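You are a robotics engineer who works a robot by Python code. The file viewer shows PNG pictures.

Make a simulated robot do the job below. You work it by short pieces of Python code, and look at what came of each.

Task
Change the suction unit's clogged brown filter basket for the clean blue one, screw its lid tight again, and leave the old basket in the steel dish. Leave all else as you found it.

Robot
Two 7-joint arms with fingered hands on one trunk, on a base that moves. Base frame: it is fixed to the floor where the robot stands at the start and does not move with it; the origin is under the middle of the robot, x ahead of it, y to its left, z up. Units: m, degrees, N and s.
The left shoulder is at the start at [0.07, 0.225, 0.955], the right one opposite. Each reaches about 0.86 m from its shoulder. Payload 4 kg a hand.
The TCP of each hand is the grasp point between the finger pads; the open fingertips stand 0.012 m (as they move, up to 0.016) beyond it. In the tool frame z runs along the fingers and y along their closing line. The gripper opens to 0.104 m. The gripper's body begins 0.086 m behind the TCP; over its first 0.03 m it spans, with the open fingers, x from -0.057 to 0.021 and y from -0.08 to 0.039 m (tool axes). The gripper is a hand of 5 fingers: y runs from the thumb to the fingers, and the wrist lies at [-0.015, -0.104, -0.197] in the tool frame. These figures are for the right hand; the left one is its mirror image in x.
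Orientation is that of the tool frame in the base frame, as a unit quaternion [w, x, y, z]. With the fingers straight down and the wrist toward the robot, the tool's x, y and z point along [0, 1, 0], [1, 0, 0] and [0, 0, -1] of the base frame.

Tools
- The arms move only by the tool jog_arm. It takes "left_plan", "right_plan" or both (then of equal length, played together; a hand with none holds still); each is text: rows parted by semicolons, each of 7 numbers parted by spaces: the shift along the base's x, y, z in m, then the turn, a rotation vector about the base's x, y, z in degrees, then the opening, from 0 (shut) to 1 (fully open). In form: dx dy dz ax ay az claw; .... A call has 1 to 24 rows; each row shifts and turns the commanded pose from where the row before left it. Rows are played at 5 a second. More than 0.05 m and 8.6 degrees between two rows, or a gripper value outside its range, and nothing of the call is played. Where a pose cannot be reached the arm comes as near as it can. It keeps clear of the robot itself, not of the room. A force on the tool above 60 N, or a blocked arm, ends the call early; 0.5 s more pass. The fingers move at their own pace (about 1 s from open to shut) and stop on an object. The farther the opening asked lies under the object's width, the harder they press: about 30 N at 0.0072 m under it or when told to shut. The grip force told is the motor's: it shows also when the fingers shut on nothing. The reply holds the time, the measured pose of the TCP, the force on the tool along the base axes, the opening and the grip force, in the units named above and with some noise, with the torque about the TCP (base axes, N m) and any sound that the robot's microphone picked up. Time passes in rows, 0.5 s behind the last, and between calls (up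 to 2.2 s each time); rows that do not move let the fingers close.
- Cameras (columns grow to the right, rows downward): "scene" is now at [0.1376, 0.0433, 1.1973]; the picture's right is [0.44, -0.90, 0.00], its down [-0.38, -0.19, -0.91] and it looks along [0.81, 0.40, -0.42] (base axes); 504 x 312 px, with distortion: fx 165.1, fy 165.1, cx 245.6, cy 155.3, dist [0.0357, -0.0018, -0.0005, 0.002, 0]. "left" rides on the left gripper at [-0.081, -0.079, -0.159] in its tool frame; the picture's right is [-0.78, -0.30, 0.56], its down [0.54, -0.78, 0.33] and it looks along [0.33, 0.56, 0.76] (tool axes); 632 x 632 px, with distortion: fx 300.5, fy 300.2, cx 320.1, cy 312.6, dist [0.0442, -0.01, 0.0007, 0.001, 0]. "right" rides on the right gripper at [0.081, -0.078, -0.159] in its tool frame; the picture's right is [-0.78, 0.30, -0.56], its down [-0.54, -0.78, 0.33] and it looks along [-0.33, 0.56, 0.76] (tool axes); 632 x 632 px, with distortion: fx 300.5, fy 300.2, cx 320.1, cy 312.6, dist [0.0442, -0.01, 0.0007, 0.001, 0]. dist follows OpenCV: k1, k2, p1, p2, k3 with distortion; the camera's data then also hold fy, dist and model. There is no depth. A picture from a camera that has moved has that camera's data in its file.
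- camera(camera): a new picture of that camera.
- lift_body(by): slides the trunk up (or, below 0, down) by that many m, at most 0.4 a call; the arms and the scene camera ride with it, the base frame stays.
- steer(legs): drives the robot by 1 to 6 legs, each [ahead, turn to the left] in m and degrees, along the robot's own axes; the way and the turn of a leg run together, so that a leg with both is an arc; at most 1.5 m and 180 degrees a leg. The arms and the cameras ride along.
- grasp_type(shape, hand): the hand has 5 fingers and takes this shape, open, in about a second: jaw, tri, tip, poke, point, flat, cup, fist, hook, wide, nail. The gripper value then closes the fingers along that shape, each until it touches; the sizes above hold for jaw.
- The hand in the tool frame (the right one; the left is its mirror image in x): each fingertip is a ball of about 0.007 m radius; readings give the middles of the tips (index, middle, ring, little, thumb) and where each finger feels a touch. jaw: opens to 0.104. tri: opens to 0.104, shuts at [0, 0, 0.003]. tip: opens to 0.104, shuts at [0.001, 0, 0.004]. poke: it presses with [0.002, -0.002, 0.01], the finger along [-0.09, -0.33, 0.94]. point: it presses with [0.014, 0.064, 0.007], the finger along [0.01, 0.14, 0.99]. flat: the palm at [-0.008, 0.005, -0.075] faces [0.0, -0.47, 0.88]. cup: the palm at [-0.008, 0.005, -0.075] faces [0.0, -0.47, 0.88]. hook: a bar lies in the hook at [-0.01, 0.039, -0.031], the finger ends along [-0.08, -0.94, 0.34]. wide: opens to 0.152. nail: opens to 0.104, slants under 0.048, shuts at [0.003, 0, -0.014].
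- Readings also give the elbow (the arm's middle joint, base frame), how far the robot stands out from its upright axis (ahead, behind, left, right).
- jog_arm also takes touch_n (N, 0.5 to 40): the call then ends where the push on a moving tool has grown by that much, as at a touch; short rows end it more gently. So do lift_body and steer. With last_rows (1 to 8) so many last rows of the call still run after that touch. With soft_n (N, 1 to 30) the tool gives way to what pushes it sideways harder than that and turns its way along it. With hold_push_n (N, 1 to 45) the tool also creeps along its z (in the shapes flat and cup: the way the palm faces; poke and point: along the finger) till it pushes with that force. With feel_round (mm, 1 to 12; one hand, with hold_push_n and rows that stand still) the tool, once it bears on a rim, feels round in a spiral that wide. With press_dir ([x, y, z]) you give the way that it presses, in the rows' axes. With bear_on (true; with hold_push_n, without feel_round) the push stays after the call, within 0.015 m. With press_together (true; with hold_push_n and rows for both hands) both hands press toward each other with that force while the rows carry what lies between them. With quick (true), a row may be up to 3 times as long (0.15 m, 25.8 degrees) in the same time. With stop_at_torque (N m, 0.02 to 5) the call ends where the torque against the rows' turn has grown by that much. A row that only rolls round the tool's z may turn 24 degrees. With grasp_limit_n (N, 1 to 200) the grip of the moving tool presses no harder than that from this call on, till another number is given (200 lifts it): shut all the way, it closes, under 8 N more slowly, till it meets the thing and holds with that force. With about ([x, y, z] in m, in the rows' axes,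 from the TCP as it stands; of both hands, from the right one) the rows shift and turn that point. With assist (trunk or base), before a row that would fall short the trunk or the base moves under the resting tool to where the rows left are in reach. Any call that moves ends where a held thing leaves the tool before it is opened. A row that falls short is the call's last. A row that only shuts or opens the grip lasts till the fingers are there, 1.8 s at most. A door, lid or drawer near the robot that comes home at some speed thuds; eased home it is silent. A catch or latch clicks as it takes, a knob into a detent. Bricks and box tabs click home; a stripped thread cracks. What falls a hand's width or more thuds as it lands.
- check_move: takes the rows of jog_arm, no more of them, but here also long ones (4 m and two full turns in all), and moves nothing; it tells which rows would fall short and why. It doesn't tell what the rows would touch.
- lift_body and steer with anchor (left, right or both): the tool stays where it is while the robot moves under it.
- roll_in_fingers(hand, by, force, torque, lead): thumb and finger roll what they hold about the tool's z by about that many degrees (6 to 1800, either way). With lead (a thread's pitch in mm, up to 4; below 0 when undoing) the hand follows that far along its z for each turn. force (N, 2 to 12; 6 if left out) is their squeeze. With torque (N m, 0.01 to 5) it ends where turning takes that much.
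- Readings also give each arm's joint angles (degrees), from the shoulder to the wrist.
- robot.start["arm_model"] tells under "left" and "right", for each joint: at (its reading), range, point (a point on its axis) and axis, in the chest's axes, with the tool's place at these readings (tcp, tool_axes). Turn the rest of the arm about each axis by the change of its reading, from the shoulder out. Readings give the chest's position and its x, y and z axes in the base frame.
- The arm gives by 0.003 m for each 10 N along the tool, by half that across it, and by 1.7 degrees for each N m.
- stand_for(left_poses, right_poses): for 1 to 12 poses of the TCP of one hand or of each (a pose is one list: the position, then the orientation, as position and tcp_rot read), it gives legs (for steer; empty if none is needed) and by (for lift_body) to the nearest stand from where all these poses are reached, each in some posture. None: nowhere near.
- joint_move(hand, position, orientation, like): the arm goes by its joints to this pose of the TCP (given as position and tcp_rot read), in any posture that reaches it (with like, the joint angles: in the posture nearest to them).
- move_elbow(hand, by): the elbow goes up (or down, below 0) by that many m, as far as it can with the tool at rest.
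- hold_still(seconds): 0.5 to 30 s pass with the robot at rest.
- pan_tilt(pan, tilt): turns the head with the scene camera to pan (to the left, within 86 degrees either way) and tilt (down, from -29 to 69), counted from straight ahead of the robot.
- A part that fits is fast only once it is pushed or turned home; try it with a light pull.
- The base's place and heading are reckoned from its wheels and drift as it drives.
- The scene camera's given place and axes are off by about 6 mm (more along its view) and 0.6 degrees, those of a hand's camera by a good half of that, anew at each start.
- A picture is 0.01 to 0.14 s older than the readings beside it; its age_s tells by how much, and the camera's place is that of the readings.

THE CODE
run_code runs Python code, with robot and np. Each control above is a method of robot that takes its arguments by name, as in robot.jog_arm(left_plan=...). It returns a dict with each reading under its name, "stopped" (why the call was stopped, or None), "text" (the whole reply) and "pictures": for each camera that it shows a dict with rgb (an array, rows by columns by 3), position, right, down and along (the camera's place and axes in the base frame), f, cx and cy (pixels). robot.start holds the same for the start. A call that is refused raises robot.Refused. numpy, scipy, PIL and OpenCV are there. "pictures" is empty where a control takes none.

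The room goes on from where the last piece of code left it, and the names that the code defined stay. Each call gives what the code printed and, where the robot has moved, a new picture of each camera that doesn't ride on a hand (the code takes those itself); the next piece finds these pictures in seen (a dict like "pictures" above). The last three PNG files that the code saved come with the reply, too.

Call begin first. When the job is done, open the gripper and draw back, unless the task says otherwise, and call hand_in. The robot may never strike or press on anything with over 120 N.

Request:
begin()

```text
The code runs in /workdir/runs/start0.
clock: 0.0
left_position: [0.3946, 0.308, 1.1897]
left_tcp_rot: [0.0, 0.706, 0.708, 0.0]
left_wrist_force: [0.1, 0.2, 0.4]
left_wrist_torque: [0.03, 0.0, 0.02]
left_gripper_width: 0.1037
left_grip_force: 0.0
left_shape: jaw
left_fingertips: [[-0.0058, 0.0582, 0.0031], [0.0113, 0.0592, 0.0039], [0.0279, 0.0596, -0.0006], [0.0433, 0.058, -0.0186], [-0.0002, -0.0595, 0.0021]]
left_joint angles: [4.7, 137.4, 39.1, 86.3, 128.6, -89.3, 24.8]
left_elbow: [0.0635, 0.4379, 1.206]
right_position: [0.494, -0.1196, 1.1529]
right_tcp_rot: [-0.001, 0.707, 0.707, 0.0]
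right_wrist_force: [-0.6, -0.1, -0.1]
right_wrist_torque: [0.0, -0.02, -0.02]
right_gripper_width: 0.1039
right_grip_force: 0.2
right_shape: jaw
right_fingertips: [[0.006, 0.0575, 0.0024], [-0.0106, 0.0587, 0.0041], [-0.0276, 0.059, -0.0009], [-0.0431, 0.0572, -0.0191], [0.0008, -0.0585, 0.0013]]
right_joint angles: [124.4, 24.9, -62.9, 79.8, -97.5, 115.0, -127.3]
right_elbow: [0.3177, -0.3463, 1.1341]
trunk travel left (down, up): [-0.45, 0.49]
robot x, y, heading: [-0.0025, 0.0024, 0.2]
stands out: [0.57, 0.27, 0.519, 0.428]
chest position: [-0.0003, -0.0002, 0.9557]
chest axes: [[1.0, 0.0, -0.0001], [0.0, 1.0, -0.0001], [0.0001, 0.0001, 1.0]]
head pan, tilt: [26.3, 24.9]
at 0 s; pictures: scene
```

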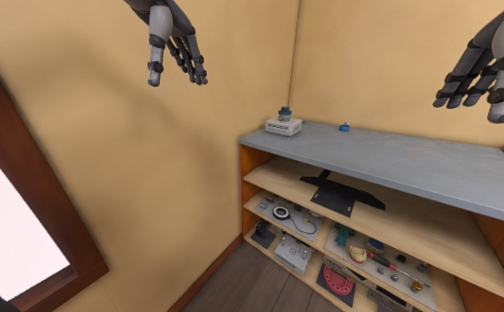

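```python
import numpy as np, json
from PIL import Image
print(robot.start.keys())
print(robot.start['arm_model'])
def save(p,name,scale=1):
    im=Image.fromarray(p['rgb'])
    if scale!=1: im=im.resize((int(im.width*scale),int(im.height*scale)),Image.LANCZOS)
    im.save(name)
r=robot.pan_tilt(pan=0,tilt=25)
print(r['text'])
p=robot.camera(camera='scene')['pictures']['scene']
print({k:v for k,v in p.items() if k!='rgb'})
save(p,'s0.png',3)
for h in ['left','right']:
    p=robot.camera(camera=h)['pictures'][h]
    print({k:v for k,v in p.items() if k!='rgb'})
    save(p,h+'.png')
```

```text
dict_keys(['stopped', 'text', 'clock', 'left_position', 'left_tcp_rot', 'left_wrist_force', 'left_wrist_torque', 'left_gripper_width', 'left_grip_force', 'left_shape', 'left_fingertips', 'left_joint angles', 'left_elbow', 'right_position', 'right_tcp_rot', 'right_wrist_force', 'right_wrist_torque', 'right_gripper_width', 'right_grip_force', 'right_shape', 'right_fingertips', 'right_joint angles', 'right_elbow', 'trunk travel left (down, up)', 'robot x, y, heading', 'stands out', 'chest position', 'chest axes', 'head pan, tilt', 'pictures', 'arm_model'])
{'left': {'at': [4.75, 137.37, 39.09, 86.29, 128.62, -89.27, 24.83], 'range': [[-66.0, 170.0], [-23.0, 147.0], [-147.0, 147.0], [2.0, 144.0], [-164.0, 164.0], [-115.0, 115.0], [-172.0, 172.0]], 'point': [[0.0699, 0.1549, 0.0001], [0.0699, 0.2249, 0.0001], [0.0638, 0.292, 0.0727], [0.0645, 0.4391, 0.2519], [0.135, 0.4116, 0.3191], [0.2894, 0.3233, 0.4321], [0.3225, 0.3233, 0.3882]], 'axis': [[0.0, -1.0, -0.0001], [0.9966, 0.0, 0.0829], [0.061, -0.6772, -0.7333], [0.6719, 0.5711, -0.4715], [-0.7326, 0.4191, -0.5363], [-0.3345, -0.9079, -0.2526], [-0.602, -0.0003, 0.7985]], 'slides': [False, False, False, False, False, False, False], 'tcp':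 [0.3939, 0.3083, 0.2349], 'tool_axes': [[-0.0009, 1.0, -0.0002], [1.0, 0.0009, 0.0003], [0.0003, -0.0002, -1.0]]}, 'right': {'at': [124.37, 24.93, -62.92, 79.84, -97.47, 115.03, -127.33], 'range': [[-66.0, 170.0], [-23.0, 147.0], [-147.0, 147.0], [2.0, 144.0], [-164.0, 164.0], [-115.0, 115.0], [-172.0, 172.0]], 'point': [[0.0699, -0.1551, 0.0001], [0.0699, -0.2251, 0.0001], [0.144, -0.2668, 0.0507], [0.3179, -0.3481, 0.1808], [0.3507, -0.2877, 0.2551], [0.3894, -0.1359, 0.3961], [0.4225, -0.1359, 0.3522]], 'axis': [[0.0, -1.0, -0.0001], [0.5647, 0.0001, -0.8253], [0.7484, -0.4216, 0.512], [-0.6612, -0.4128, 0.6265], [0.1839, 0.7204, 0.6688], [-0.6352, 0.6063, -0.4784], [0.6019, 0.0005, -0.7985]], 'slides': [False, False, False, False, False, False, False], 'tcp': [0.4939, -0.1208, 0.1989], 'tool_axes': [[-0.0004, 1.0, 0.0003], [1.0, 0.0004, 0.0002], [0.0002, 0.0003, -1.0]]}}
clock: 1.3
left_position: [0.3946, 0.308, 1.1897]
left_tcp_rot: [0.0, 0.707, 0.707, 0.0]
left_wrist_force: [0.6, -0.2, 0.2]
left_wrist_torque: [-0.02, 0.03, -0.02]
left_gripper_width: 0.1037
left_grip_force: 0.0
left_shape: jaw
left_fingertips: [[-0.0058, 0.0582, 0.0031], [0.0113, 0.0592, 0.0039], [0.0279, 0.0596, -0.0006], [0.0433, 0.058, -0.0186], [-0.0002, -0.0595, 0.0021]]
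left_joint angles: [4.7, 137.4, 39.1, 86.3, 128.6, -89.3, 24.8]
left_elbow: [0.0635, 0.4379, 1.206]
right_position: [0.494, -0.1196, 1.1529]
right_tcp_rot: [-0.001, 0.707, 0.707, 0.0]
right_wrist_force: [0.4, -0.8, 1.1]
right_wrist_torque: [0.02, 0.01, -0.01]
right_gripper_width: 0.1039
right_grip_force: 0.1
right_shape: jaw
right_fingertips: [[0.006, 0.0575, 0.0024], [-0.0106, 0.0587, 0.0041], [-0.0276, 0.059, -0.0009], [-0.0431, 0.0572, -0.0191], [0.0008, -0.0585, 0.0013]]
right_joint angles: [124.4, 24.9, -62.9, 79.8, -97.5, 115.0, -127.3]
right_elbow: [0.3177, -0.3463, 1.1341]
trunk travel left (down, up): [-0.45, 0.49]
robot x, y, heading: [-0.0025, 0.0024, 0.2]
stands out: [0.57, 0.27, 0.519, 0.428]
chest position: [-0.0003, -0.0002, 0.9557]
chest axes: [[1.0, 0.0, -0.0001], [0.0, 1.0, -0.0001], [0.0001, 0.0001, 1.0]]
head pan, tilt: [-0.1, 25.1]
{'position': array([ 0.1476, -0.    ,  1.1969]), 'right': array([-1.e-03, -1.e+00,  1.e-04]), 'down': array([-4.239e-01,  3.000e-04, -9.057e-01]), 'along': array([ 9.057e-01, -9.000e-04, -4.239e-01]), 'f': 165.1, 'cx': 245.6, 'cy': 155.3, 'fy': 165.1, 'dist': array([ 0.0357, -0.0018, -0.0005,  0.002 ,  0.    ]), 'model': 'radial', 'age_s': 0.086}
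{'position': array([0.3169, 0.2256, 1.348 ]), 'right': array([-0.2954, -0.7765, -0.5566]), 'down': array([-0.7769,  0.5343, -0.3331]), 'along': array([ 0.556 ,  0.334 , -0.7612]), 'f': 300.5, 'cx': 320.1, 'cy': 312.6, 'fy': 300.2, 'dist': array([ 0.0442, -0.01  ,  0.0007,  0.001 ,  0.    ]), 'model': 'radial', 'age_s': 0.084}
{'position': array([ 0.4161, -0.0386,  1.3118]), 'right': array([ 0.2946, -0.7776,  0.5555]), 'down': array([-0.7778, -0.5328, -0.3335]), 'along': array([ 0.5552, -0.3339, -0.7617]), 'f': 300.5, 'cx': 320.1, 'cy': 312.6, 'fy': 300.2, 'dist': array([ 0.0442, -0.01  ,  0.0007,  0.001 ,  0.    ]), 'model': 'radial', 'age_s': 0.089}
at 1 s; pictures: scene, s0.png, left.png, right.png
```

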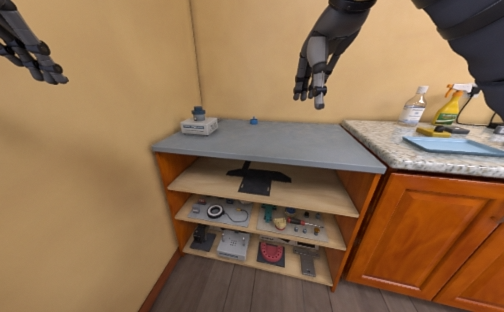

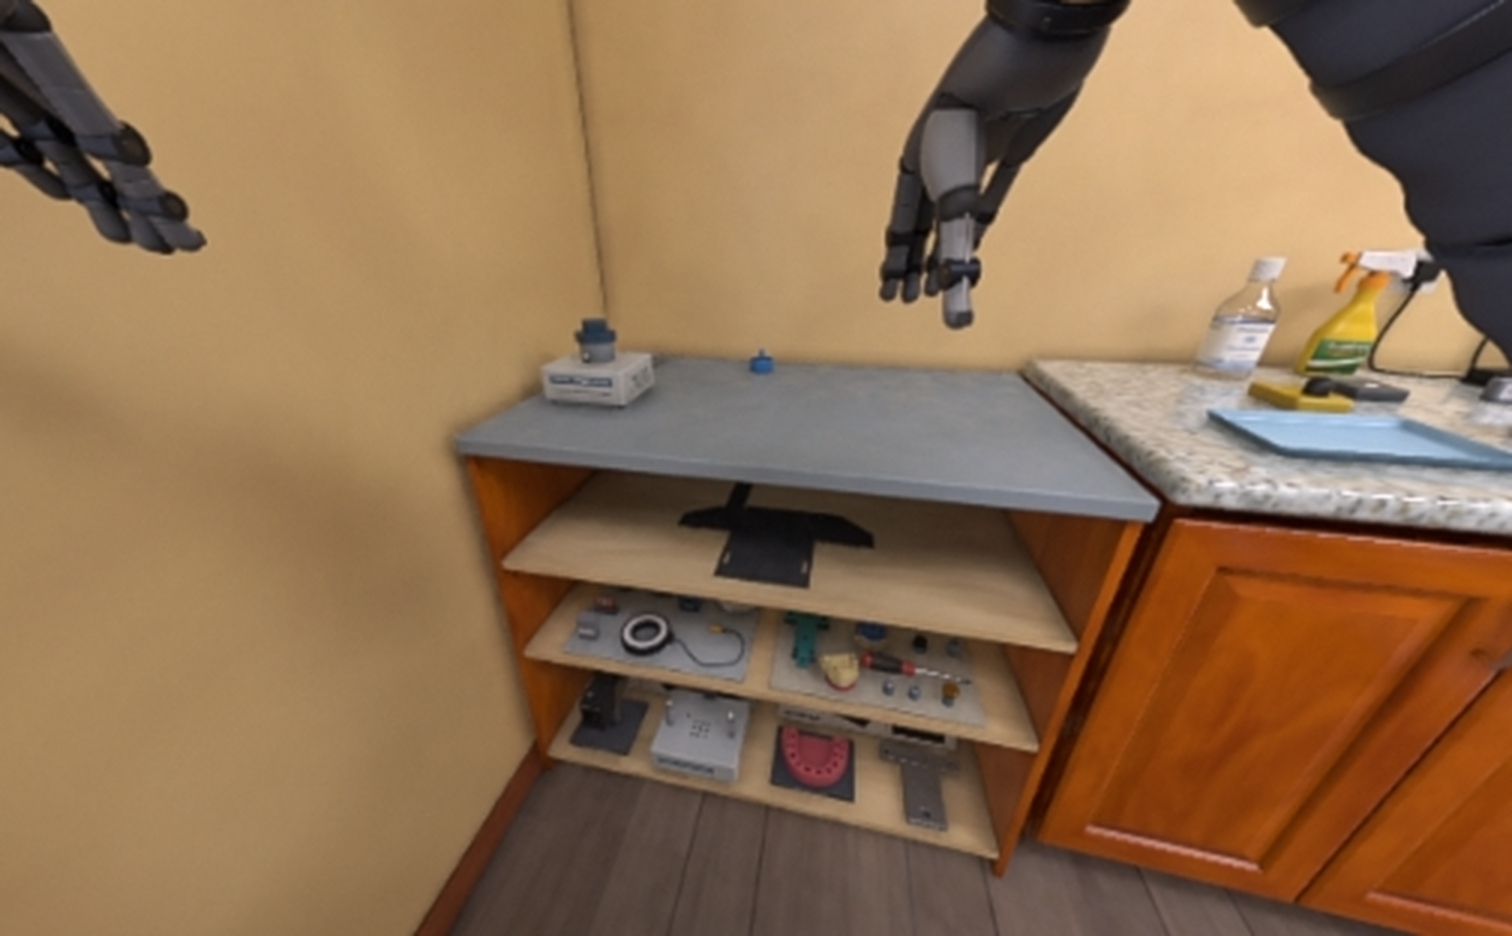

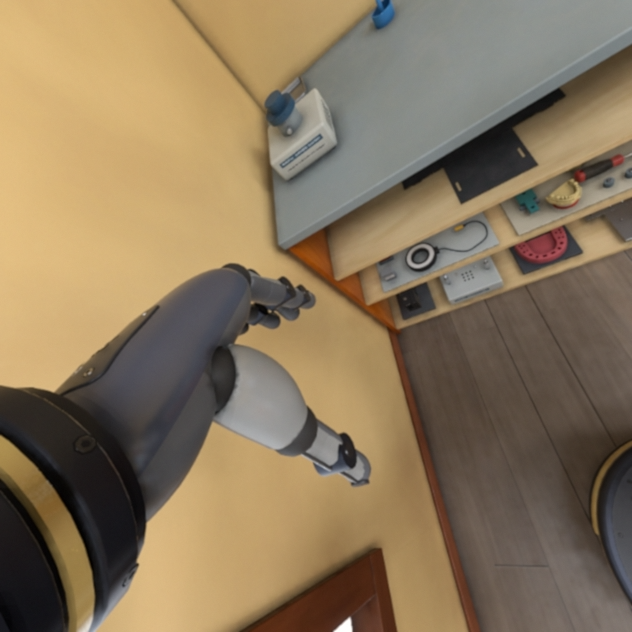

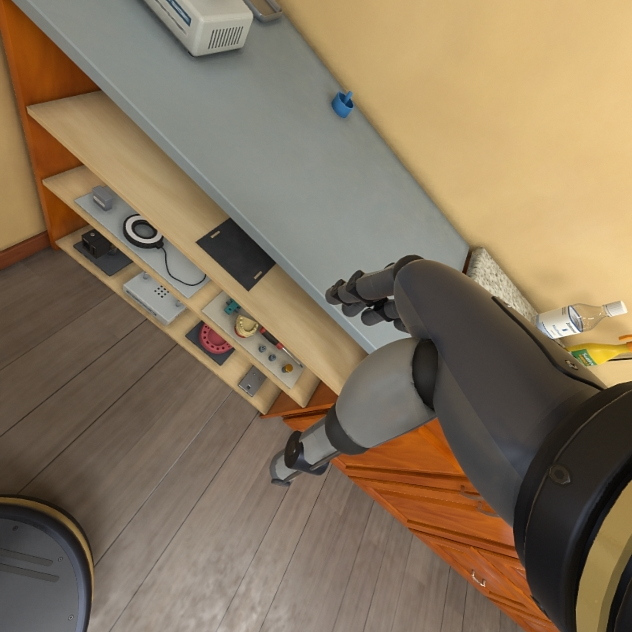

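```python
import cv2
from scipy.spatial.transform import Rotation as Rot
np.set_printoptions(precision=4,suppress=True)
def KD(p):
    return np.array([[p['f'],0,p['cx']],[0,p.get('fy',p['f']),p['cy']],[0,0,1.]]),np.array(p['dist'],float)
def ray(p,u,v):
    K,D=KD(p)
    x=cv2.undistortPointsIter(np.array([[[u,v]]],float),K,D,None,None,(cv2.TERM_CRITERIA_COUNT|cv2.TERM_CRITERIA_EPS,100,1e-9))[0,0]
    d=x[0]*np.array(p['right'])+x[1]*np.array(p['down'])+np.array(p['along'])
    return np.array(p['position']),d/np.linalg.norm(d)
def proj(p,X):
    K,D=KD(p)
    X=np.atleast_2d(np.array(X,float))-np.array(p['position'])
    C=np.stack([X@p['right'],X@p['down'],X@p['along']],1)
    uv,_=cv2.projectPoints(C,np.zeros(3),np.zeros(3),K,D)
    return uv[:,0,:]
def tri(*obs):
    A=np.zeros((3,3));b=np.zeros(3);rs=[]
    for p,u,v in obs:
        o,d=ray(p,u,v);M=np.eye(3)-np.outer(d,d);A+=M;b+=M@o;rs.append((o,M))
    X=np.linalg.solve(A,b)
    return X,[round(float(np.linalg.norm(M@(X-o))),4) for o,M in rs]
def onz(p,u,v,z):
    o,d=ray(p,u,v);return o+d*(z-o[2])/d[2]
def cam(c): return robot.camera(camera=c)['pictures'][c]
def crop(p,u0,v0,u1,v1,name,s=4):
    im=Image.fromarray(p['rgb']).crop((u0,v0,u1,v1));im=im.resize((im.width*s,im.height*s),Image.BICUBIC);im.save(name)
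S0=cam('scene');L0=cam('left');R0=cam('right')
print('blue',tri((S0,253.7,121),(L0,383,14),(R0,343,105)))
print('lid',tri((S0,198,108),(L0,277,101)))
print('corner',tri((S0,152,146),(L0,279,246)))
print('corner R',tri((S0,386,168),(R0,380,356)))
print('corner R back',tri((S0,339,124),(R0,469,248)))
print('floor corner',onz(S0,181,252,0),onz(S0,334,291,0),onz(L0,395,332,0),onz(L0,470,620,0),onz(S0,144,310,0))
crop(L0,240,60,360,190,'a.png',6)
crop(R0,130,0,380,140,'b.png',4)
```

```text
blue (array([ 1.3311, -0.0572,  0.9059]), [0.0098, 0.0109, 0.0062])
lid (array([1.1086, 0.2726, 1.0376]), [0.006, 0.006])
corner (array([0.8992, 0.4621, 0.8906]), [0.0075, 0.0075])
corner R (array([ 0.6709, -0.4143,  0.9135]), [0.0603, 0.0603])
corner R back (array([ 1.2438, -0.6176,  0.9118]), [0.0037, 0.0037])
floor corner [0.9835 0.4877 0.    ] [ 0.7404 -0.5409  0.    ] [0.9502 0.4826 0.    ] [-0.0303  0.7111  0.    ] [0.6507 0.5732 0.    ]
at 1 s; pictures: a.png, b.png
```

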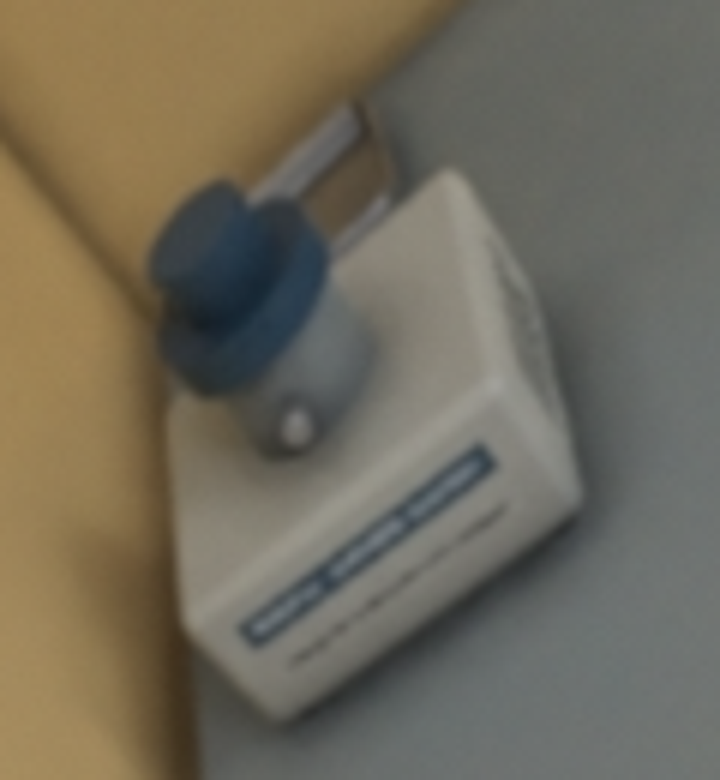

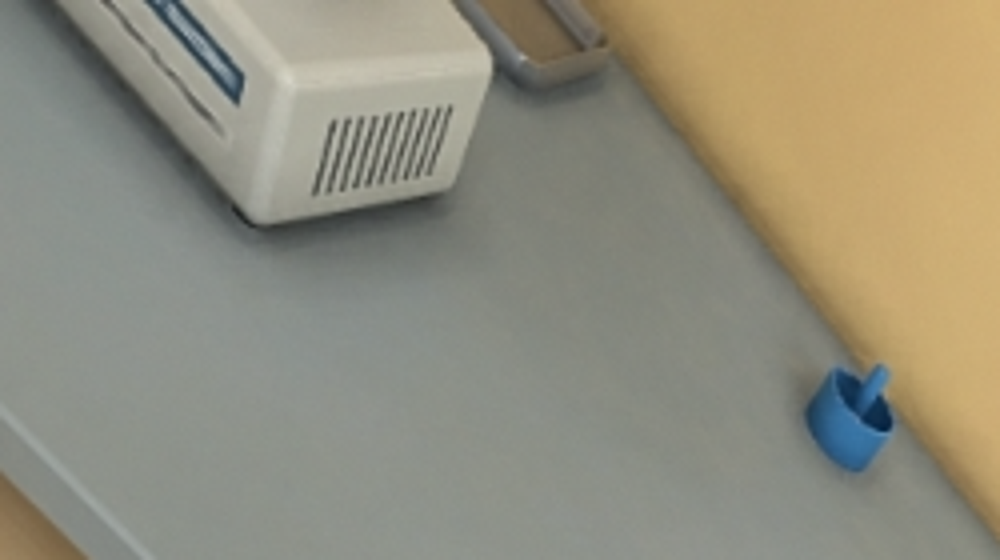

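```python
ims=[]
for pan,tilt in [(-60,25),(-30,35),(70,30),(0,69)]:
    robot.pan_tilt(pan=pan,tilt=tilt)
    ims.append(cam('scene'))
im=np.vstack([np.hstack([ims[0]['rgb'],ims[1]['rgb']]),np.hstack([ims[2]['rgb'],ims[3]['rgb']])])
Image.fromarray(im).resize((2016,1248),Image.LANCZOS).save('a.png')
r=robot.pan_tilt(pan=15,tilt=30)
```

```text
at 10 s; pictures: scene
```

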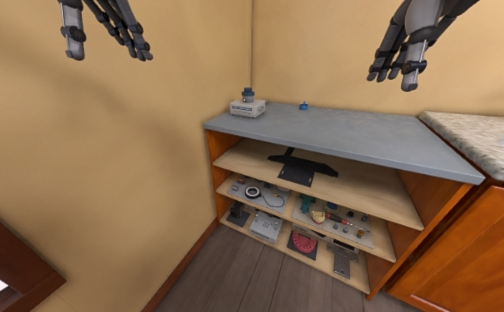

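View /workdir/runs/start0/a.png

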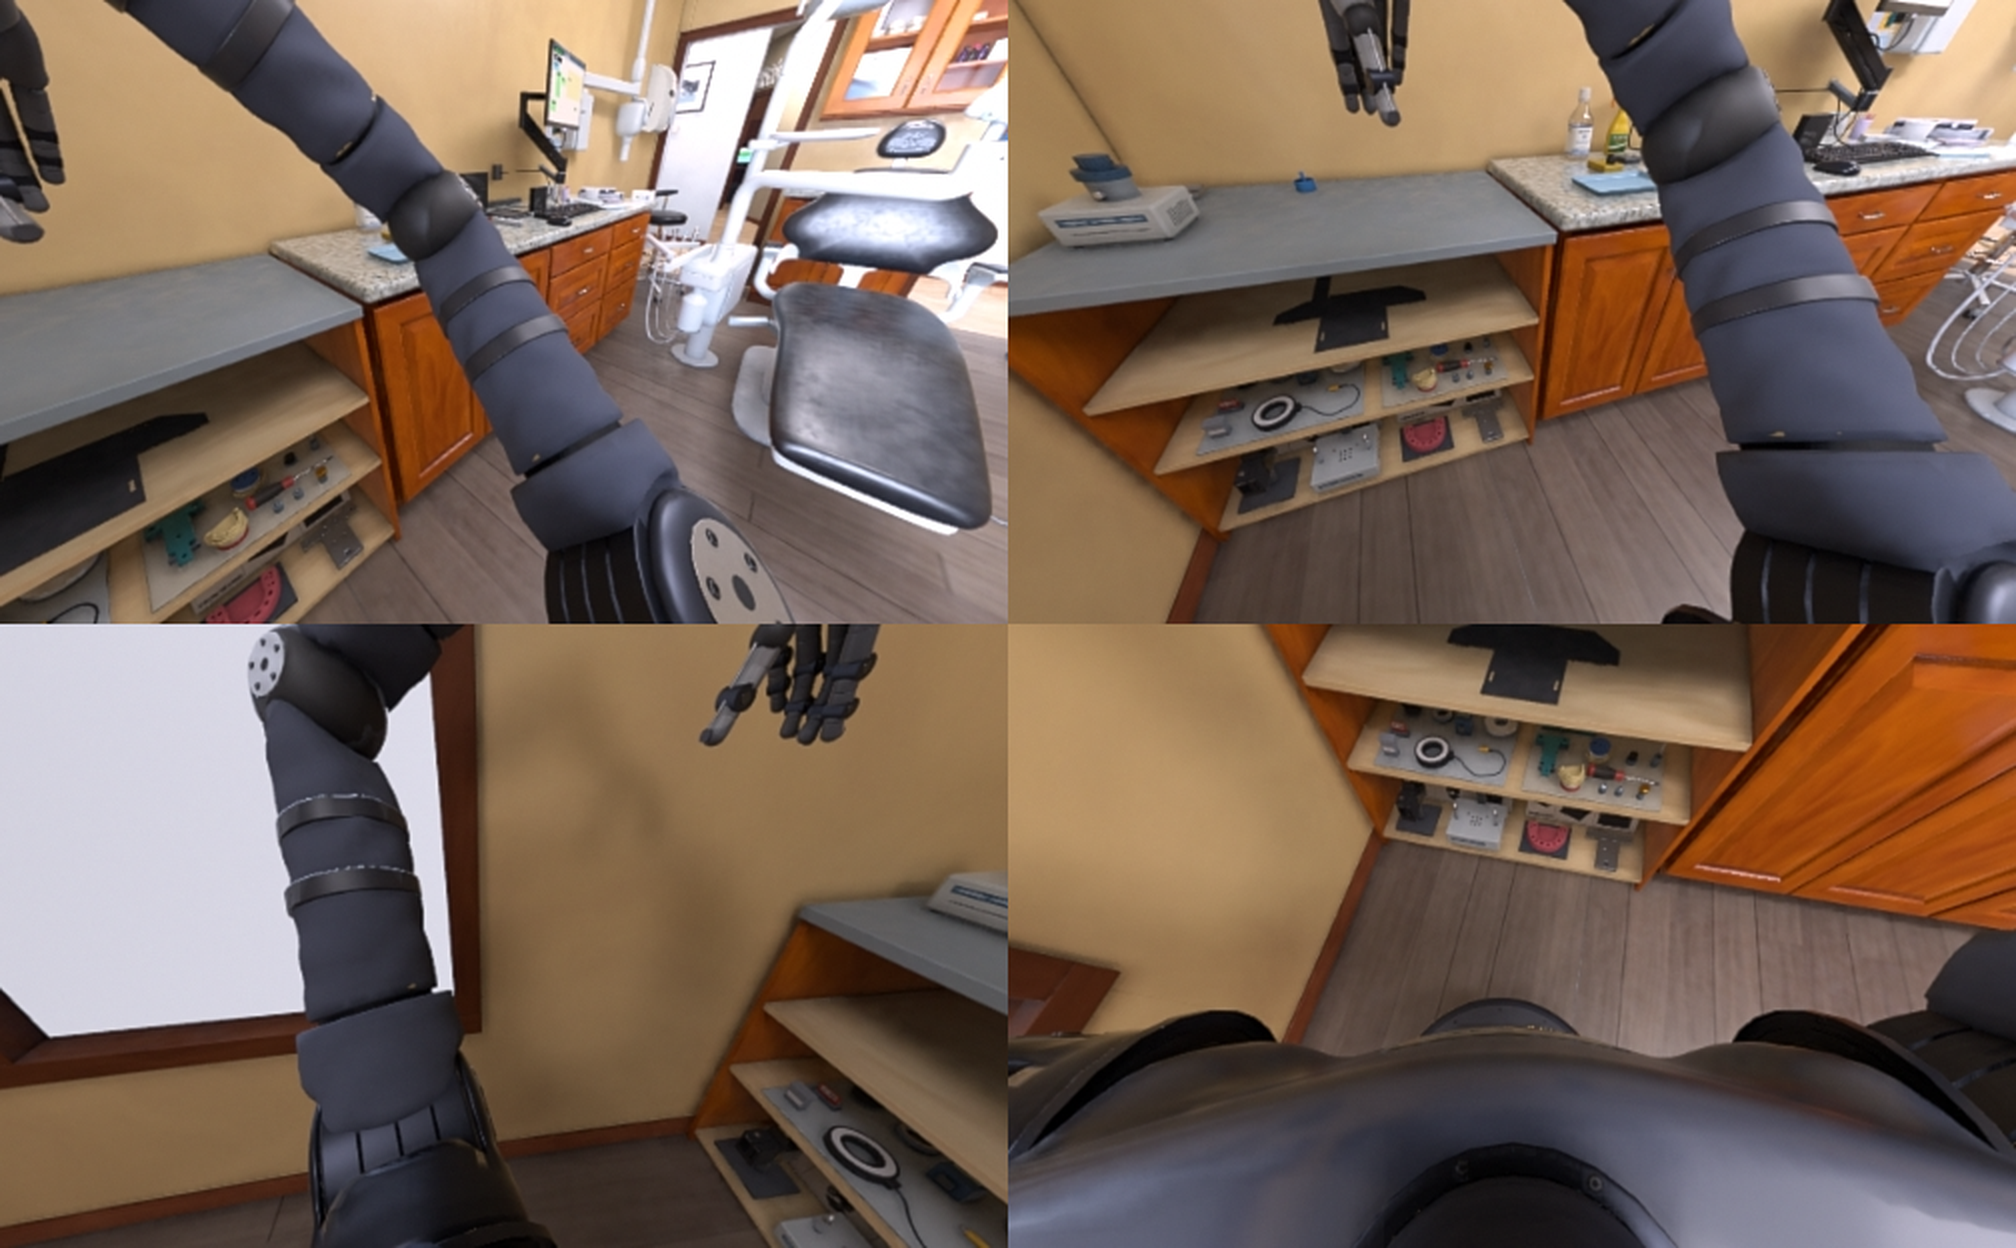

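```python
AM=robot.start['arm_model']
def fk_chest(h,q):
    m=AM[h];R=np.eye(3);t=np.zeros(3);pts=[]
    for i in range(7):
        p=np.array(m['point'][i]);a=np.array(m['axis'][i]);a=a/np.linalg.norm(a)
        pts.append(R@p+t)
        Ri=Rot.from_rotvec(a*np.radians(q[i]-m['at'][i])).as_matrix()
        t=R@(p-Ri@p)+t;R=R@Ri
    return R@np.array(m['tcp'])+t,R@np.array(m['tool_axes']).T,np.array(pts)
def q2R(q): return Rot.from_quat([q[1],q[2],q[3],q[0]]).as_matrix()
def R2q(R):
    x,y,z,w=Rot.from_matrix(R).as_quat();return [float(w),float(x),float(y),float(z)]
last=None
def show(r,hands=('left','right')):
    global last
    last=r
    print('t',r['clock'],'stopped:',r['stopped'],'| base',r['robot x, y, heading'],'chest z',r['chest position'][2],'out',r['stands out'])
    for h in hands:
        R=q2R(r[h+'_tcp_rot'])
        print(h,'p',r[h+'_position'],'y',R[:,1].round(3),'z',R[:,2].round(3),'F',r[h+'_wrist_force'],'T',r[h+'_wrist_torque'],'w',r[h+'_gripper_width'],'g',r[h+'_grip_force'])
        print('   q',r[h+'_joint angles'],'elb',r[h+'_elbow'])
    known=('clock','left_','right_','trunk travel','robot x','stands out','chest ','head pan')
    for l in r['text'].split('\n'):
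        if not l.startswith(known) or 'touch' in l or 'mean' in l: print('  >>',l)
r=robot.lift_body(by=0.35,anchor='both');show(r)
for h in ['left','right']:
    print(fk_chest(h,r[h+'_joint angles']))
```

```text
t 15.3 stopped: None | base [-0.0025, 0.0024, 0.2] chest z 1.3018 out [0.57, 0.27, 0.623, 0.504]
left p [0.3947, 0.3081, 1.1893] y [1.    0.003 0.   ] z [ 0.  0. -1.] F [0.2, -0.3, -0.1] T [0.02, 0.04, -0.02] w 0.1037 g 0.0
   q [11.6, 101.1, 4.5, 140.4, 79.8, -68.8, 55.3] elb [0.0763, 0.5463, 1.3677]
right p [0.4942, -0.1193, 1.1524] y [ 1.     0.    -0.001] z [-0.001  0.001 -1.   ] F [-0.6, -0.3, -0.2] T [0.0, -0.04, 0.02] w 0.1039 g 0.0
   q [87.9, 42.8, -78.0, 124.1, -121.9, 92.7, -102.4] elb [0.3269, -0.4361, 1.2984]
(array([ 0.3941,  0.3085, -0.1133]), array([[-0.0013,  1.    , -0.0003],
       [ 1.    ,  0.0013, -0.    ],
       [-0.    , -0.0003, -1.    ]]), array([[0.0699, 0.1549, 0.0001],
       [0.0699, 0.2249, 0.0001],
       [0.066 , 0.3221, 0.0187],
       [0.0763, 0.5484, 0.0679],
       [0.1544, 0.4847, 0.0776],
       [0.2898, 0.3234, 0.084 ],
       [0.3228, 0.3234, 0.0401]]))
(array([ 0.4944, -0.121 , -0.1489]), array([[ 0.0022,  1.    ,  0.0002],
       [ 1.    , -0.0022,  0.0004],
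       [ 0.0004,  0.0002, -1.    ]]), array([[ 0.0699, -0.1551,  0.0001],
       [ 0.0699, -0.2251,  0.0001],
       [ 0.1425, -0.2923, -0.0026],
       [ 0.3253, -0.435 , -0.0051],
       [ 0.3593, -0.3414,  0.013 ],
       [ 0.3898, -0.1358,  0.0483],
       [ 0.423 , -0.1359,  0.0044]]))
at 15 s; pictures: scene
```

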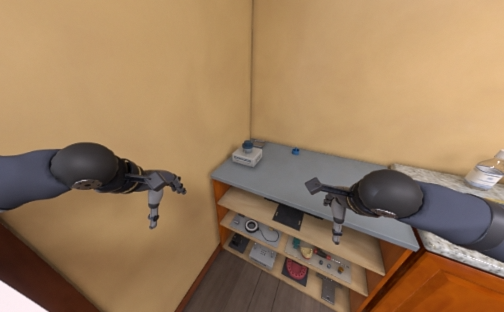

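```python
from scipy.optimize import least_squares
def ik(h,p,R,q0,w_reg=1e-4,elb=None):
    rg=np.array(AM[h]['range'])
    def f(q):
        pp,RR,pts=fk_chest(h,q)
        e=[(pp-p)*10,Rot.from_matrix(RR@R.T).as_rotvec()*2,(q-q0)*w_reg]
        return np.concatenate(e)
    s=least_squares(f,np.clip(q0,rg[:,0]+1.1,rg[:,1]-1.1),bounds=(rg[:,0]+1,rg[:,1]-1),max_nfev=60)
    pp,RR,pts=fk_chest(h,s.x)
    return s.x,np.linalg.norm(pp-p),np.degrees(np.linalg.norm(Rot.from_matrix(RR@R.T).as_rotvec())),pts[3]
def iks(h,p,R,n=12,seed=0):
    rng=np.random.default_rng(seed);rg=np.array(AM[h]['range']);out=[]
    for i in range(n):
        q0=rg[:,0]+(rg[:,1]-rg[:,0])*rng.uniform(.15,.85,7)
        q,e,ea,el=ik(h,np.array(p),R,q0)
        if e<0.002 and ea<1: out.append((q,el))
    return out
RD=np.array([[0,1,0],[1,0,0],[0,0,-1.]]).T
def ori(yaw=0,pitch=0,roll=0):
    # pitch: fingers tilt forward from straight down; yaw about vertical; roll about tool z
    return Rot.from_euler('z',yaw,degrees=True).as_matrix()@Rot.from_euler('y',-pitch,degrees=True).as_matrix()@RD@Rot.from_euler('z',roll,degrees=True).as_matrix()
import time
t=time.time()
for pitch in [0,30,60]:
    print('pitch',pitch)
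    for q,el in iks('left',[0.45,0.2,-0.15],ori(0,pitch)): print(q.round(0),el)
print(time.time()-t)
print(robot.check_move(left_plan='0.05 -0.1 0 0 -45 0 1')['text'])
```

```text
pitch 0
[ 119.   60. -111.  136.   66.  -74.   80.] [0.2314 0.502  0.0804]
[-24. 146.  22. 136.  69. -38.  97.] [0.1995 0.4032 0.2466]
[ -32.  134.   34.  136. -111.   52.  -90.] [0.2107 0.4545 0.1919]
[  75.   59.  -62.  136. -121.   94. -111.] [ 0.2519  0.498  -0.0402]
[ 102.   62.  -93.  136. -116.   81. -104.] [0.2393 0.5066 0.0356]
[  49.   42.  -30.  136.   47. -114.   54.] [ 0.2691  0.44   -0.1528]
[  49.   42.  -30.  136.   47. -114.   54.] [ 0.2691  0.44   -0.1528]
[ 68.  57. -54. 136.  58. -98.  67.] [ 0.2555  0.4912 -0.0628]
[-24. 146.  22. 136.  69. -38.  97.] [0.1995 0.4032 0.2466]
pitch 30
pitch 60
3.0971577167510986
left hand would fall short: row 1 (row 1: joint 4 at its end (1 is at the shoulder); short by 0.099 m and 40.0 degrees; the last pose is in reach with the trunk moved by -0.25 m; with assist the robot looks for a place from which the rows are in reach)
left fingertips at the last pose, as now bent (base frame): [[0.487, 0.202, 1.229], [0.489, 0.219, 1.229], [0.487, 0.236, 1.232], [0.471, 0.251, 1.243], [0.404, 0.208, 1.147]]
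at 15 s; pictures: scene
```

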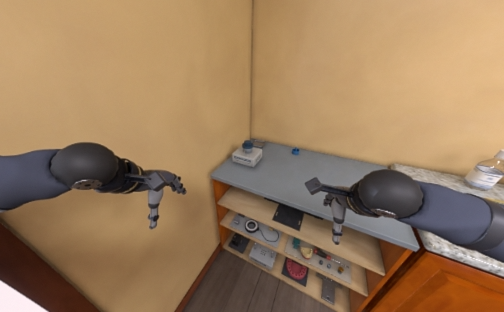

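```python
for p,yaw,pitch in [([0.55,0.15,-0.15],0,30),([0.55,0.15,-0.15],0,60),([0.5,0.1,-0.2],-30,45),([0.55,0.2,-0.25],0,45),([0.25,0.28,-0.7],0,0)]:
    print(p,yaw,pitch)
    s=iks('left',p,ori(yaw,pitch),n=14)
    s.sort(key=lambda a:a[1][1])
    for q,el in s[:4]: print('  ',q.round(0),el)
```

```text
[0.55, 0.15, -0.15] 0 30
   [ 19. -22.  -2. 132. 163.  82. 167.] [ 0.1892  0.1005 -0.2821]
   [ 19. -22.  -2. 132. -16. -82. -13.] [ 0.1893  0.1007 -0.2821]
   [ 20. -13.  -6. 132. -14. -85.  -4.] [ 0.1975  0.1473 -0.2949]
   [-51. 146.  39. 132.  22. -68. 125.] [0.2988 0.3991 0.1631]
[0.55, 0.15, -0.15] 0 60
   [ -3. -22.  -2. 132.   4. -32. -25.] [ 0.0715  0.1007 -0.3063]
   [ -3. -15.  -6. 132.  -6. -32. -11.] [ 0.0734  0.14   -0.3194]
   [  7.  21. -26. 132. -37. -48.  48.] [ 0.1261  0.3355 -0.3063]
   [   8.   23.  -28.  132.  142.   50. -129.] [ 0.1322  0.3476 -0.3005]
[0.5, 0.1, -0.2] -30 45
   [   0.  -22.   10.  134. -144.   71.  134.] [ 0.0917  0.1046 -0.3071]
   [ -1. -12.   5. 134.  36. -64. -36.] [ 0.084   0.1597 -0.3237]
   [  -1.    4.   -3.  134. -146.   55.  159.] [ 0.0827  0.2466 -0.3296]
   [   6.   35.  -22.  134. -163.   40. -160.] [ 0.1163  0.4061 -0.2725]
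[0.55, 0.2, -0.25] 0 45
   [ -3. -22.  11. 126.  14. -42. -33.] [ 0.0739  0.1049 -0.308 ]
   [  -3.  -22.   12.  126. -163.   42.  144.] [ 0.0737  0.1052 -0.3081]
   [  -3.  -22.   12.  126. -163.   42.  144.] [ 0.0737  0.1052 -0.3081]
   [ -5.  -8.   2. 126.   3. -40. -10.] [ 0.0632  0.1809 -0.3275]
[0.25, 0.28, -0.7] 0 0
   [  34.  -22.  133.   81.   18.  -67. -138.] [ 0.2333  0.1149 -0.2654]
   [  34.  -22.  133.   81. -162.   67.   42.] [ 0.2333  0.1149 -0.2655]
   [-20. -20.  42.  81.  47. -35. -81.] [-0.0219  0.1272 -0.3021]
   [ -26.  -11.   27.   81. -133.   27.  115.] [-0.0567  0.1733 -0.3009]
at 15 s; pictures: none, as the robot has not moved
```

```python
r=robot.steer(legs=[[0,-30],[0.15,0]]);show(r)
def base_T(r):
    x,y,hd=r['robot x, y, heading'];
    return np.array(r['chest position']),np.array(r['chest axes']).T
c,Rc=base_T(r)
r=robot.joint_move(hand='left',position=list(c+Rc@np.array([0.5,0.1,-0.17])),orientation=R2q(Rc@ori(-30,45)),like=[-1,4,-3,134,36,-55,-21]);show(r)
```

```text
t 18.6 stopped: None | base [0.1335, -0.0754, -30.0] chest z 1.3018 out [0.573, 0.27, 0.624, 0.504]
left p [0.6277, -0.0103, 1.1882] y [ 0.864 -0.504 -0.003] z [-0.003  0.001 -1.   ] F [0.2, 0.9, -0.2] T [0.02, 0.05, 0.0] w 0.1037 g 0.0
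   q [11.7, 101.1, 4.6, 140.5, 79.9, -68.9, 55.3] elb [0.4751, 0.3588, 1.3678]
right p [0.4993, -0.4297, 1.1534] y [ 0.864 -0.504 -0.003] z [-0.003  0.001 -1.   ] F [0.6, -0.3, -0.3] T [0.0, 0.02, 0.04] w 0.1036 g 0.1
   q [87.9, 42.8, -77.9, 124.1, -121.8, 92.7, -102.5] elb [0.1927, -0.6161, 1.2992]
t 21.1 stopped: None | base [0.1334, -0.0754, -30.0] chest z 1.3 out [0.571, 0.27, 0.569, 0.504]
left p [0.6151, -0.2413, 1.1308] y [ 0.351 -0.614  0.707] z [ 0.35  -0.614 -0.707] F [-0.5, 0.1, 0.4] T [-0.01, -0.01, 0.02] w 0.1037 g 0.0
   q [35.0, 57.9, -53.3, 136.5, -3.0, -40.9, 64.9] elb [0.5431, 0.2583, 1.1536]
right p [0.497, -0.4276, 1.1543] y [ 0.864 -0.504  0.   ] z [ 0.  0. -1.] F [0.2, 0.6, 0.6] T [-0.01, -0.02, -0.03] w 0.1036 g 0.0
   q [88.1, 42.8, -77.8, 124.1, -121.6, 92.8, -102.6] elb [0.1927, -0.6161, 1.2992]
at 21 s; pictures: scene
```

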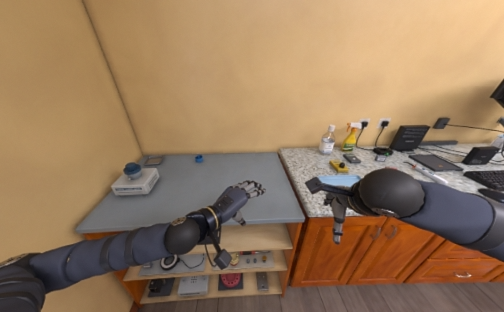

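```python
r=robot.move_elbow(hand='left',by=-0.15);show(r)
r=robot.pan_tilt(pan=40,tilt=35)
S1=cam('scene');save(S1,'b.png',3)
```

```text
t 22.8 stopped: None | base [0.1334, -0.0754, -30.0] chest z 1.3019 out [0.57, 0.27, 0.432, 0.504]
left p [0.615, -0.2434, 1.1313] y [ 0.351 -0.615  0.706] z [ 0.35  -0.613 -0.708] F [-0.9, 0.7, 0.6] T [0.0, 0.02, 0.0] w 0.1037 g 0.0
   q [6.6, 25.5, -14.5, 136.2, 25.3, -49.2, 7.9] elb [0.4208, 0.1762, 1.0084]
right p [0.4968, -0.4277, 1.1542] y [ 0.864 -0.504  0.   ] z [ 0.  0. -1.] F [-0.7, 0.4, -0.4] T [-0.01, 0.0, -0.02] w 0.1036 g 0.0
   q [87.9, 42.8, -78.0, 124.1, -121.8, 92.7, -102.5] elb [0.1933, -0.6199, 1.3002]
at 24 s; pictures: scene, b.png
```

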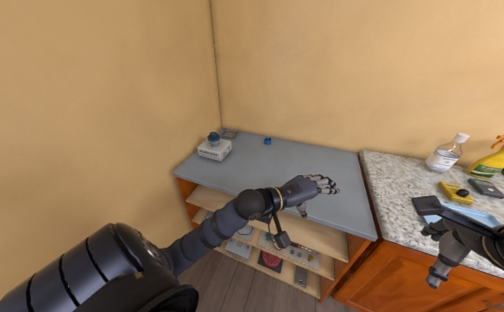

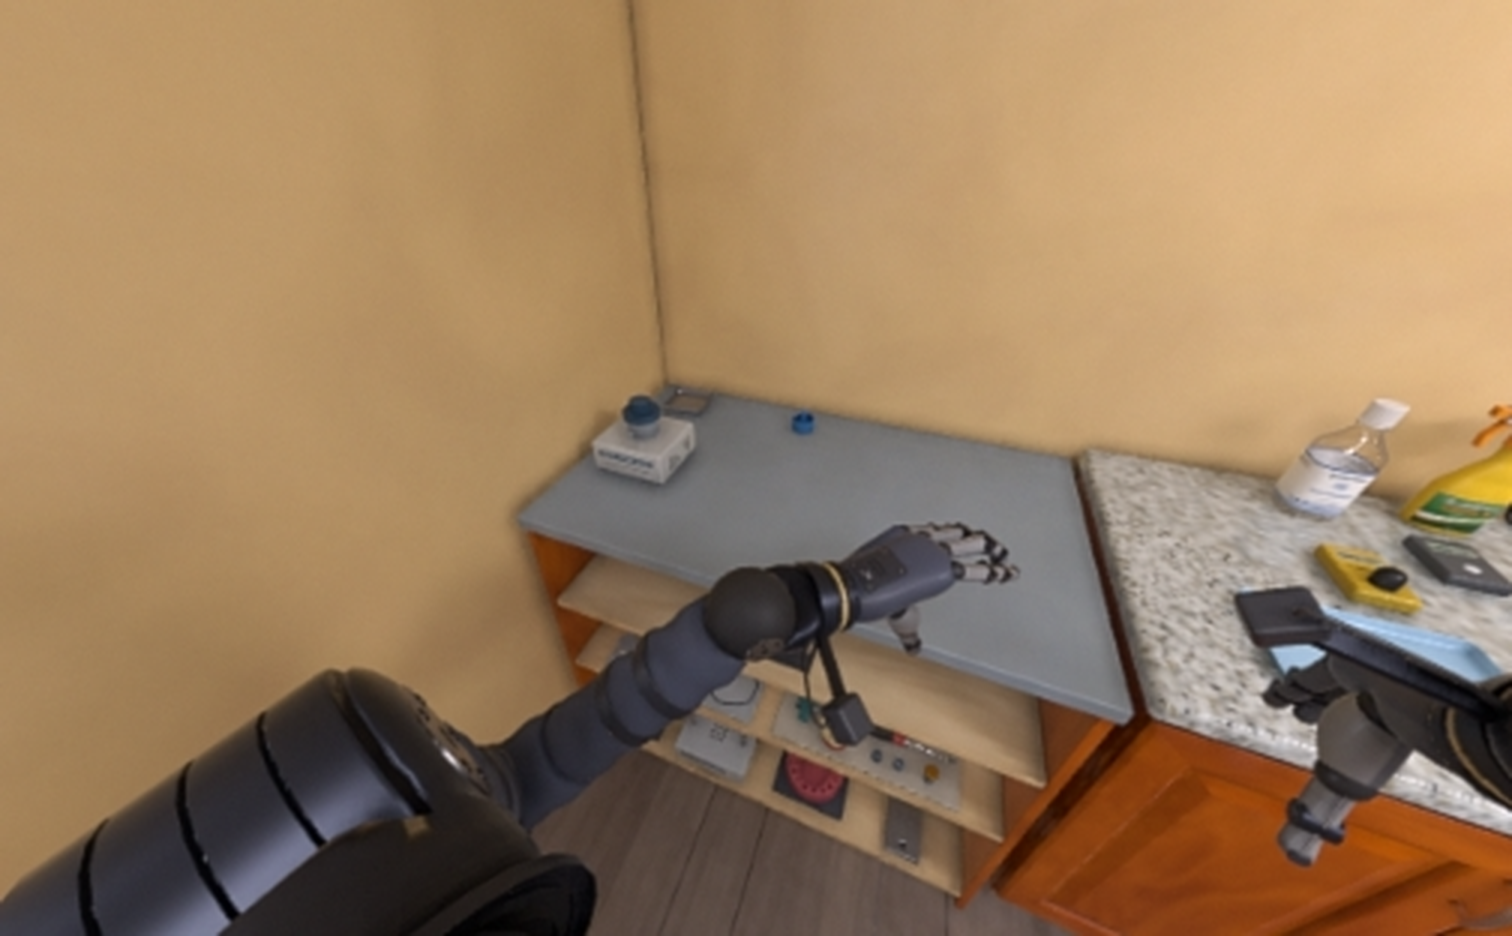

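```python
print('corner',tri((S0,152,146),(L0,279,246),(S1,173,172)))
print('corner R',tri((S0,386,168),(S1,377.5,238.5)))
print('blue',tri((S0,253.7,121.5),(L0,383,16),(R0,343,106),(S1,267.7,141.5)))
print('lid',tri((S0,198,107.5),(L0,273,99),(S1,213.5,134)))
print('backR',tri((S0,339,124),(S1,357.5,152.5)))
zt=0.885
th=np.radians(-12.8);A=np.array([np.cos(th),np.sin(th),0]);N=np.array([-np.sin(th),np.cos(th),0])
def an(X): return np.array([X@A,X@N,X[2]])
for nm,(u,v) in dict(FL=(173,172),FR=(377.5,238.5),BR=(357.5,152.5),BL=(222,129),dish=(229,134),blue=(267.7,143),uFR=(220.5,161.5),uFL=(199,156),uBR=(231,150)).items():
    X=onz(S1,u,v,zt);print(nm,X,an(X))
print('floor',an(onz(S1,320,302,0)))
```

```text
corner (array([0.9312, 0.4745, 0.8752]), [0.0064, 0.0134, 0.0086])
corner R (array([ 0.7055, -0.53  ,  0.8822]), [0.0008, 0.0008])
blue (array([ 1.3634, -0.0624,  0.8923]), [0.0117, 0.013, 0.0056, 0.0066])
lid (array([1.1652, 0.2823, 1.0293]), [0.0062, 0.0091, 0.0052])
backR (array([ 1.3238, -0.6696,  0.8921]), [0.0026, 0.0026])
FL [0.9307 0.464  0.885 ] [0.8047 0.6587 0.885 ]
FR [ 0.7032 -0.5287  0.885 ] [ 0.8028 -0.3598  0.885 ]
BR [ 1.3342 -0.6783  0.885 ] [ 1.4513 -0.3659  0.885 ]
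BL [1.536  0.3422 0.885 ] [1.422 0.674 0.885]
dish [1.4551 0.2581 0.885 ] [1.3618 0.5741 0.885 ]
blue [ 1.3621 -0.0685  0.885 ] [1.3434 0.235  0.885 ]
uFR [1.0769 0.2175 0.885 ] [1.002  0.4507 0.885 ]
uFL [1.1119 0.3783 0.885 ] [1.0005 0.6152 0.885 ]
uBR [1.2205 0.1832 0.885 ] [1.1496 0.4491 0.885 ]
floor [ 0.8374 -0.355   0.    ]
at 24 s; pictures: none, as the robot has not moved
```

```python
r=robot.lift_body(by=0.05)
r=robot.steer(legs=[[0,54],[0.38,0]]);show(r)
x,y,hd=r['robot x, y, heading'];print(an(np.array([x,y,0])),hd+12.8)
r=robot.pan_tilt(pan=-10,tilt=45)
S2=cam('scene');save(S2,'b.png',3)
```

```text
t 30.1 stopped: None | base [0.4838, 0.0921, 24.9] chest z 1.3528 out [0.574, 0.27, 0.431, 0.504]
left p [0.8992, 0.3947, 1.1797] y [ 0.707 -0.062  0.704] z [ 0.701 -0.065 -0.71 ] F [0.8, -0.2, -0.2] T [-0.04, 0.05, -0.02] w 0.1037 g 0.1
   q [6.7, 25.4, -14.4, 136.2, 25.6, -49.3, 7.7] elb [0.4446, 0.4726, 1.0549]
right p [0.9864, 0.1908, 1.2017] y [ 0.906  0.423 -0.003] z [-0.003 -0.001 -1.   ] F [0.8, -0.5, 0.0] T [0.0, 0.06, 0.02] w 0.1036 g 0.1
   q [87.9, 42.8, -77.9, 124.1, -121.8, 92.6, -102.6] elb [0.9626, -0.1671, 1.3451]
[0.4514 0.197  0.    ] 37.7
at 32 s; pictures: scene, b.png
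```

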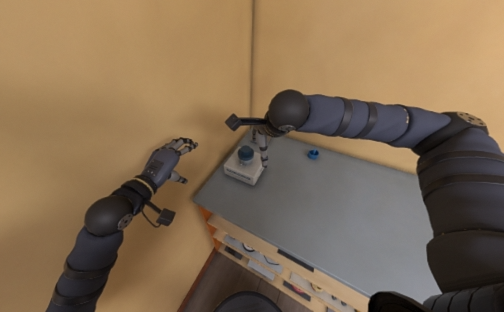

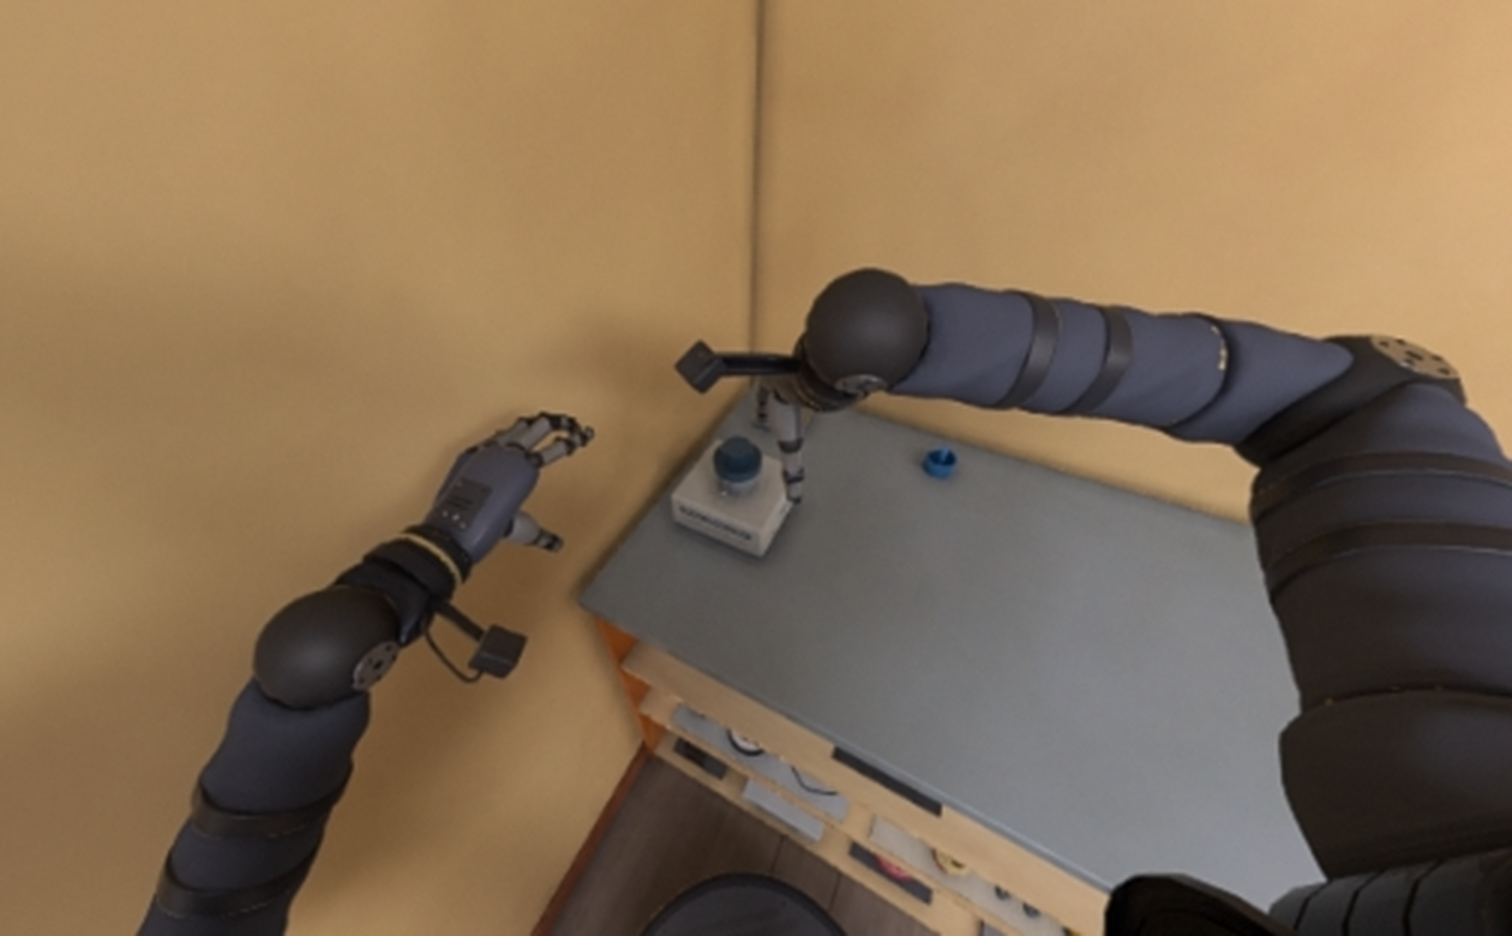

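```python
L2=cam('left');R2=cam('right');save(L2,'a.png',1.6);save(R2,'b.png',1.6)
for nm,(u,v) in dict(FL=(193.5,200),F2=(368,297),blue=(313.3,157),uFR=(254,185.5),uFL=(225,174),BR=(415,174)).items():
    X=onz(S2,u,v,0.88);print(nm,X,an(X))
print('floor',an(onz(S2,218,250,0)))
```

```text
FL [0.9287 0.4657 0.88  ] [0.8024 0.6599 0.88  ]
F2 [ 0.7718 -0.2121  0.88  ] [ 0.7996 -0.0359  0.88  ]
blue [ 1.3574 -0.069   0.88  ] [1.339  0.2334 0.88  ]
uFR [1.0775 0.2153 0.88  ] [1.003  0.4486 0.88  ]
uFL [1.1084 0.3784 0.88  ] [0.997  0.6145 0.88  ]
BR [ 1.3621 -0.5544  0.88  ] [ 1.4511 -0.2388  0.88  ]
floor [0.839  0.6735 0.    ]
at 32 s; pictures: a.png, b.png
```

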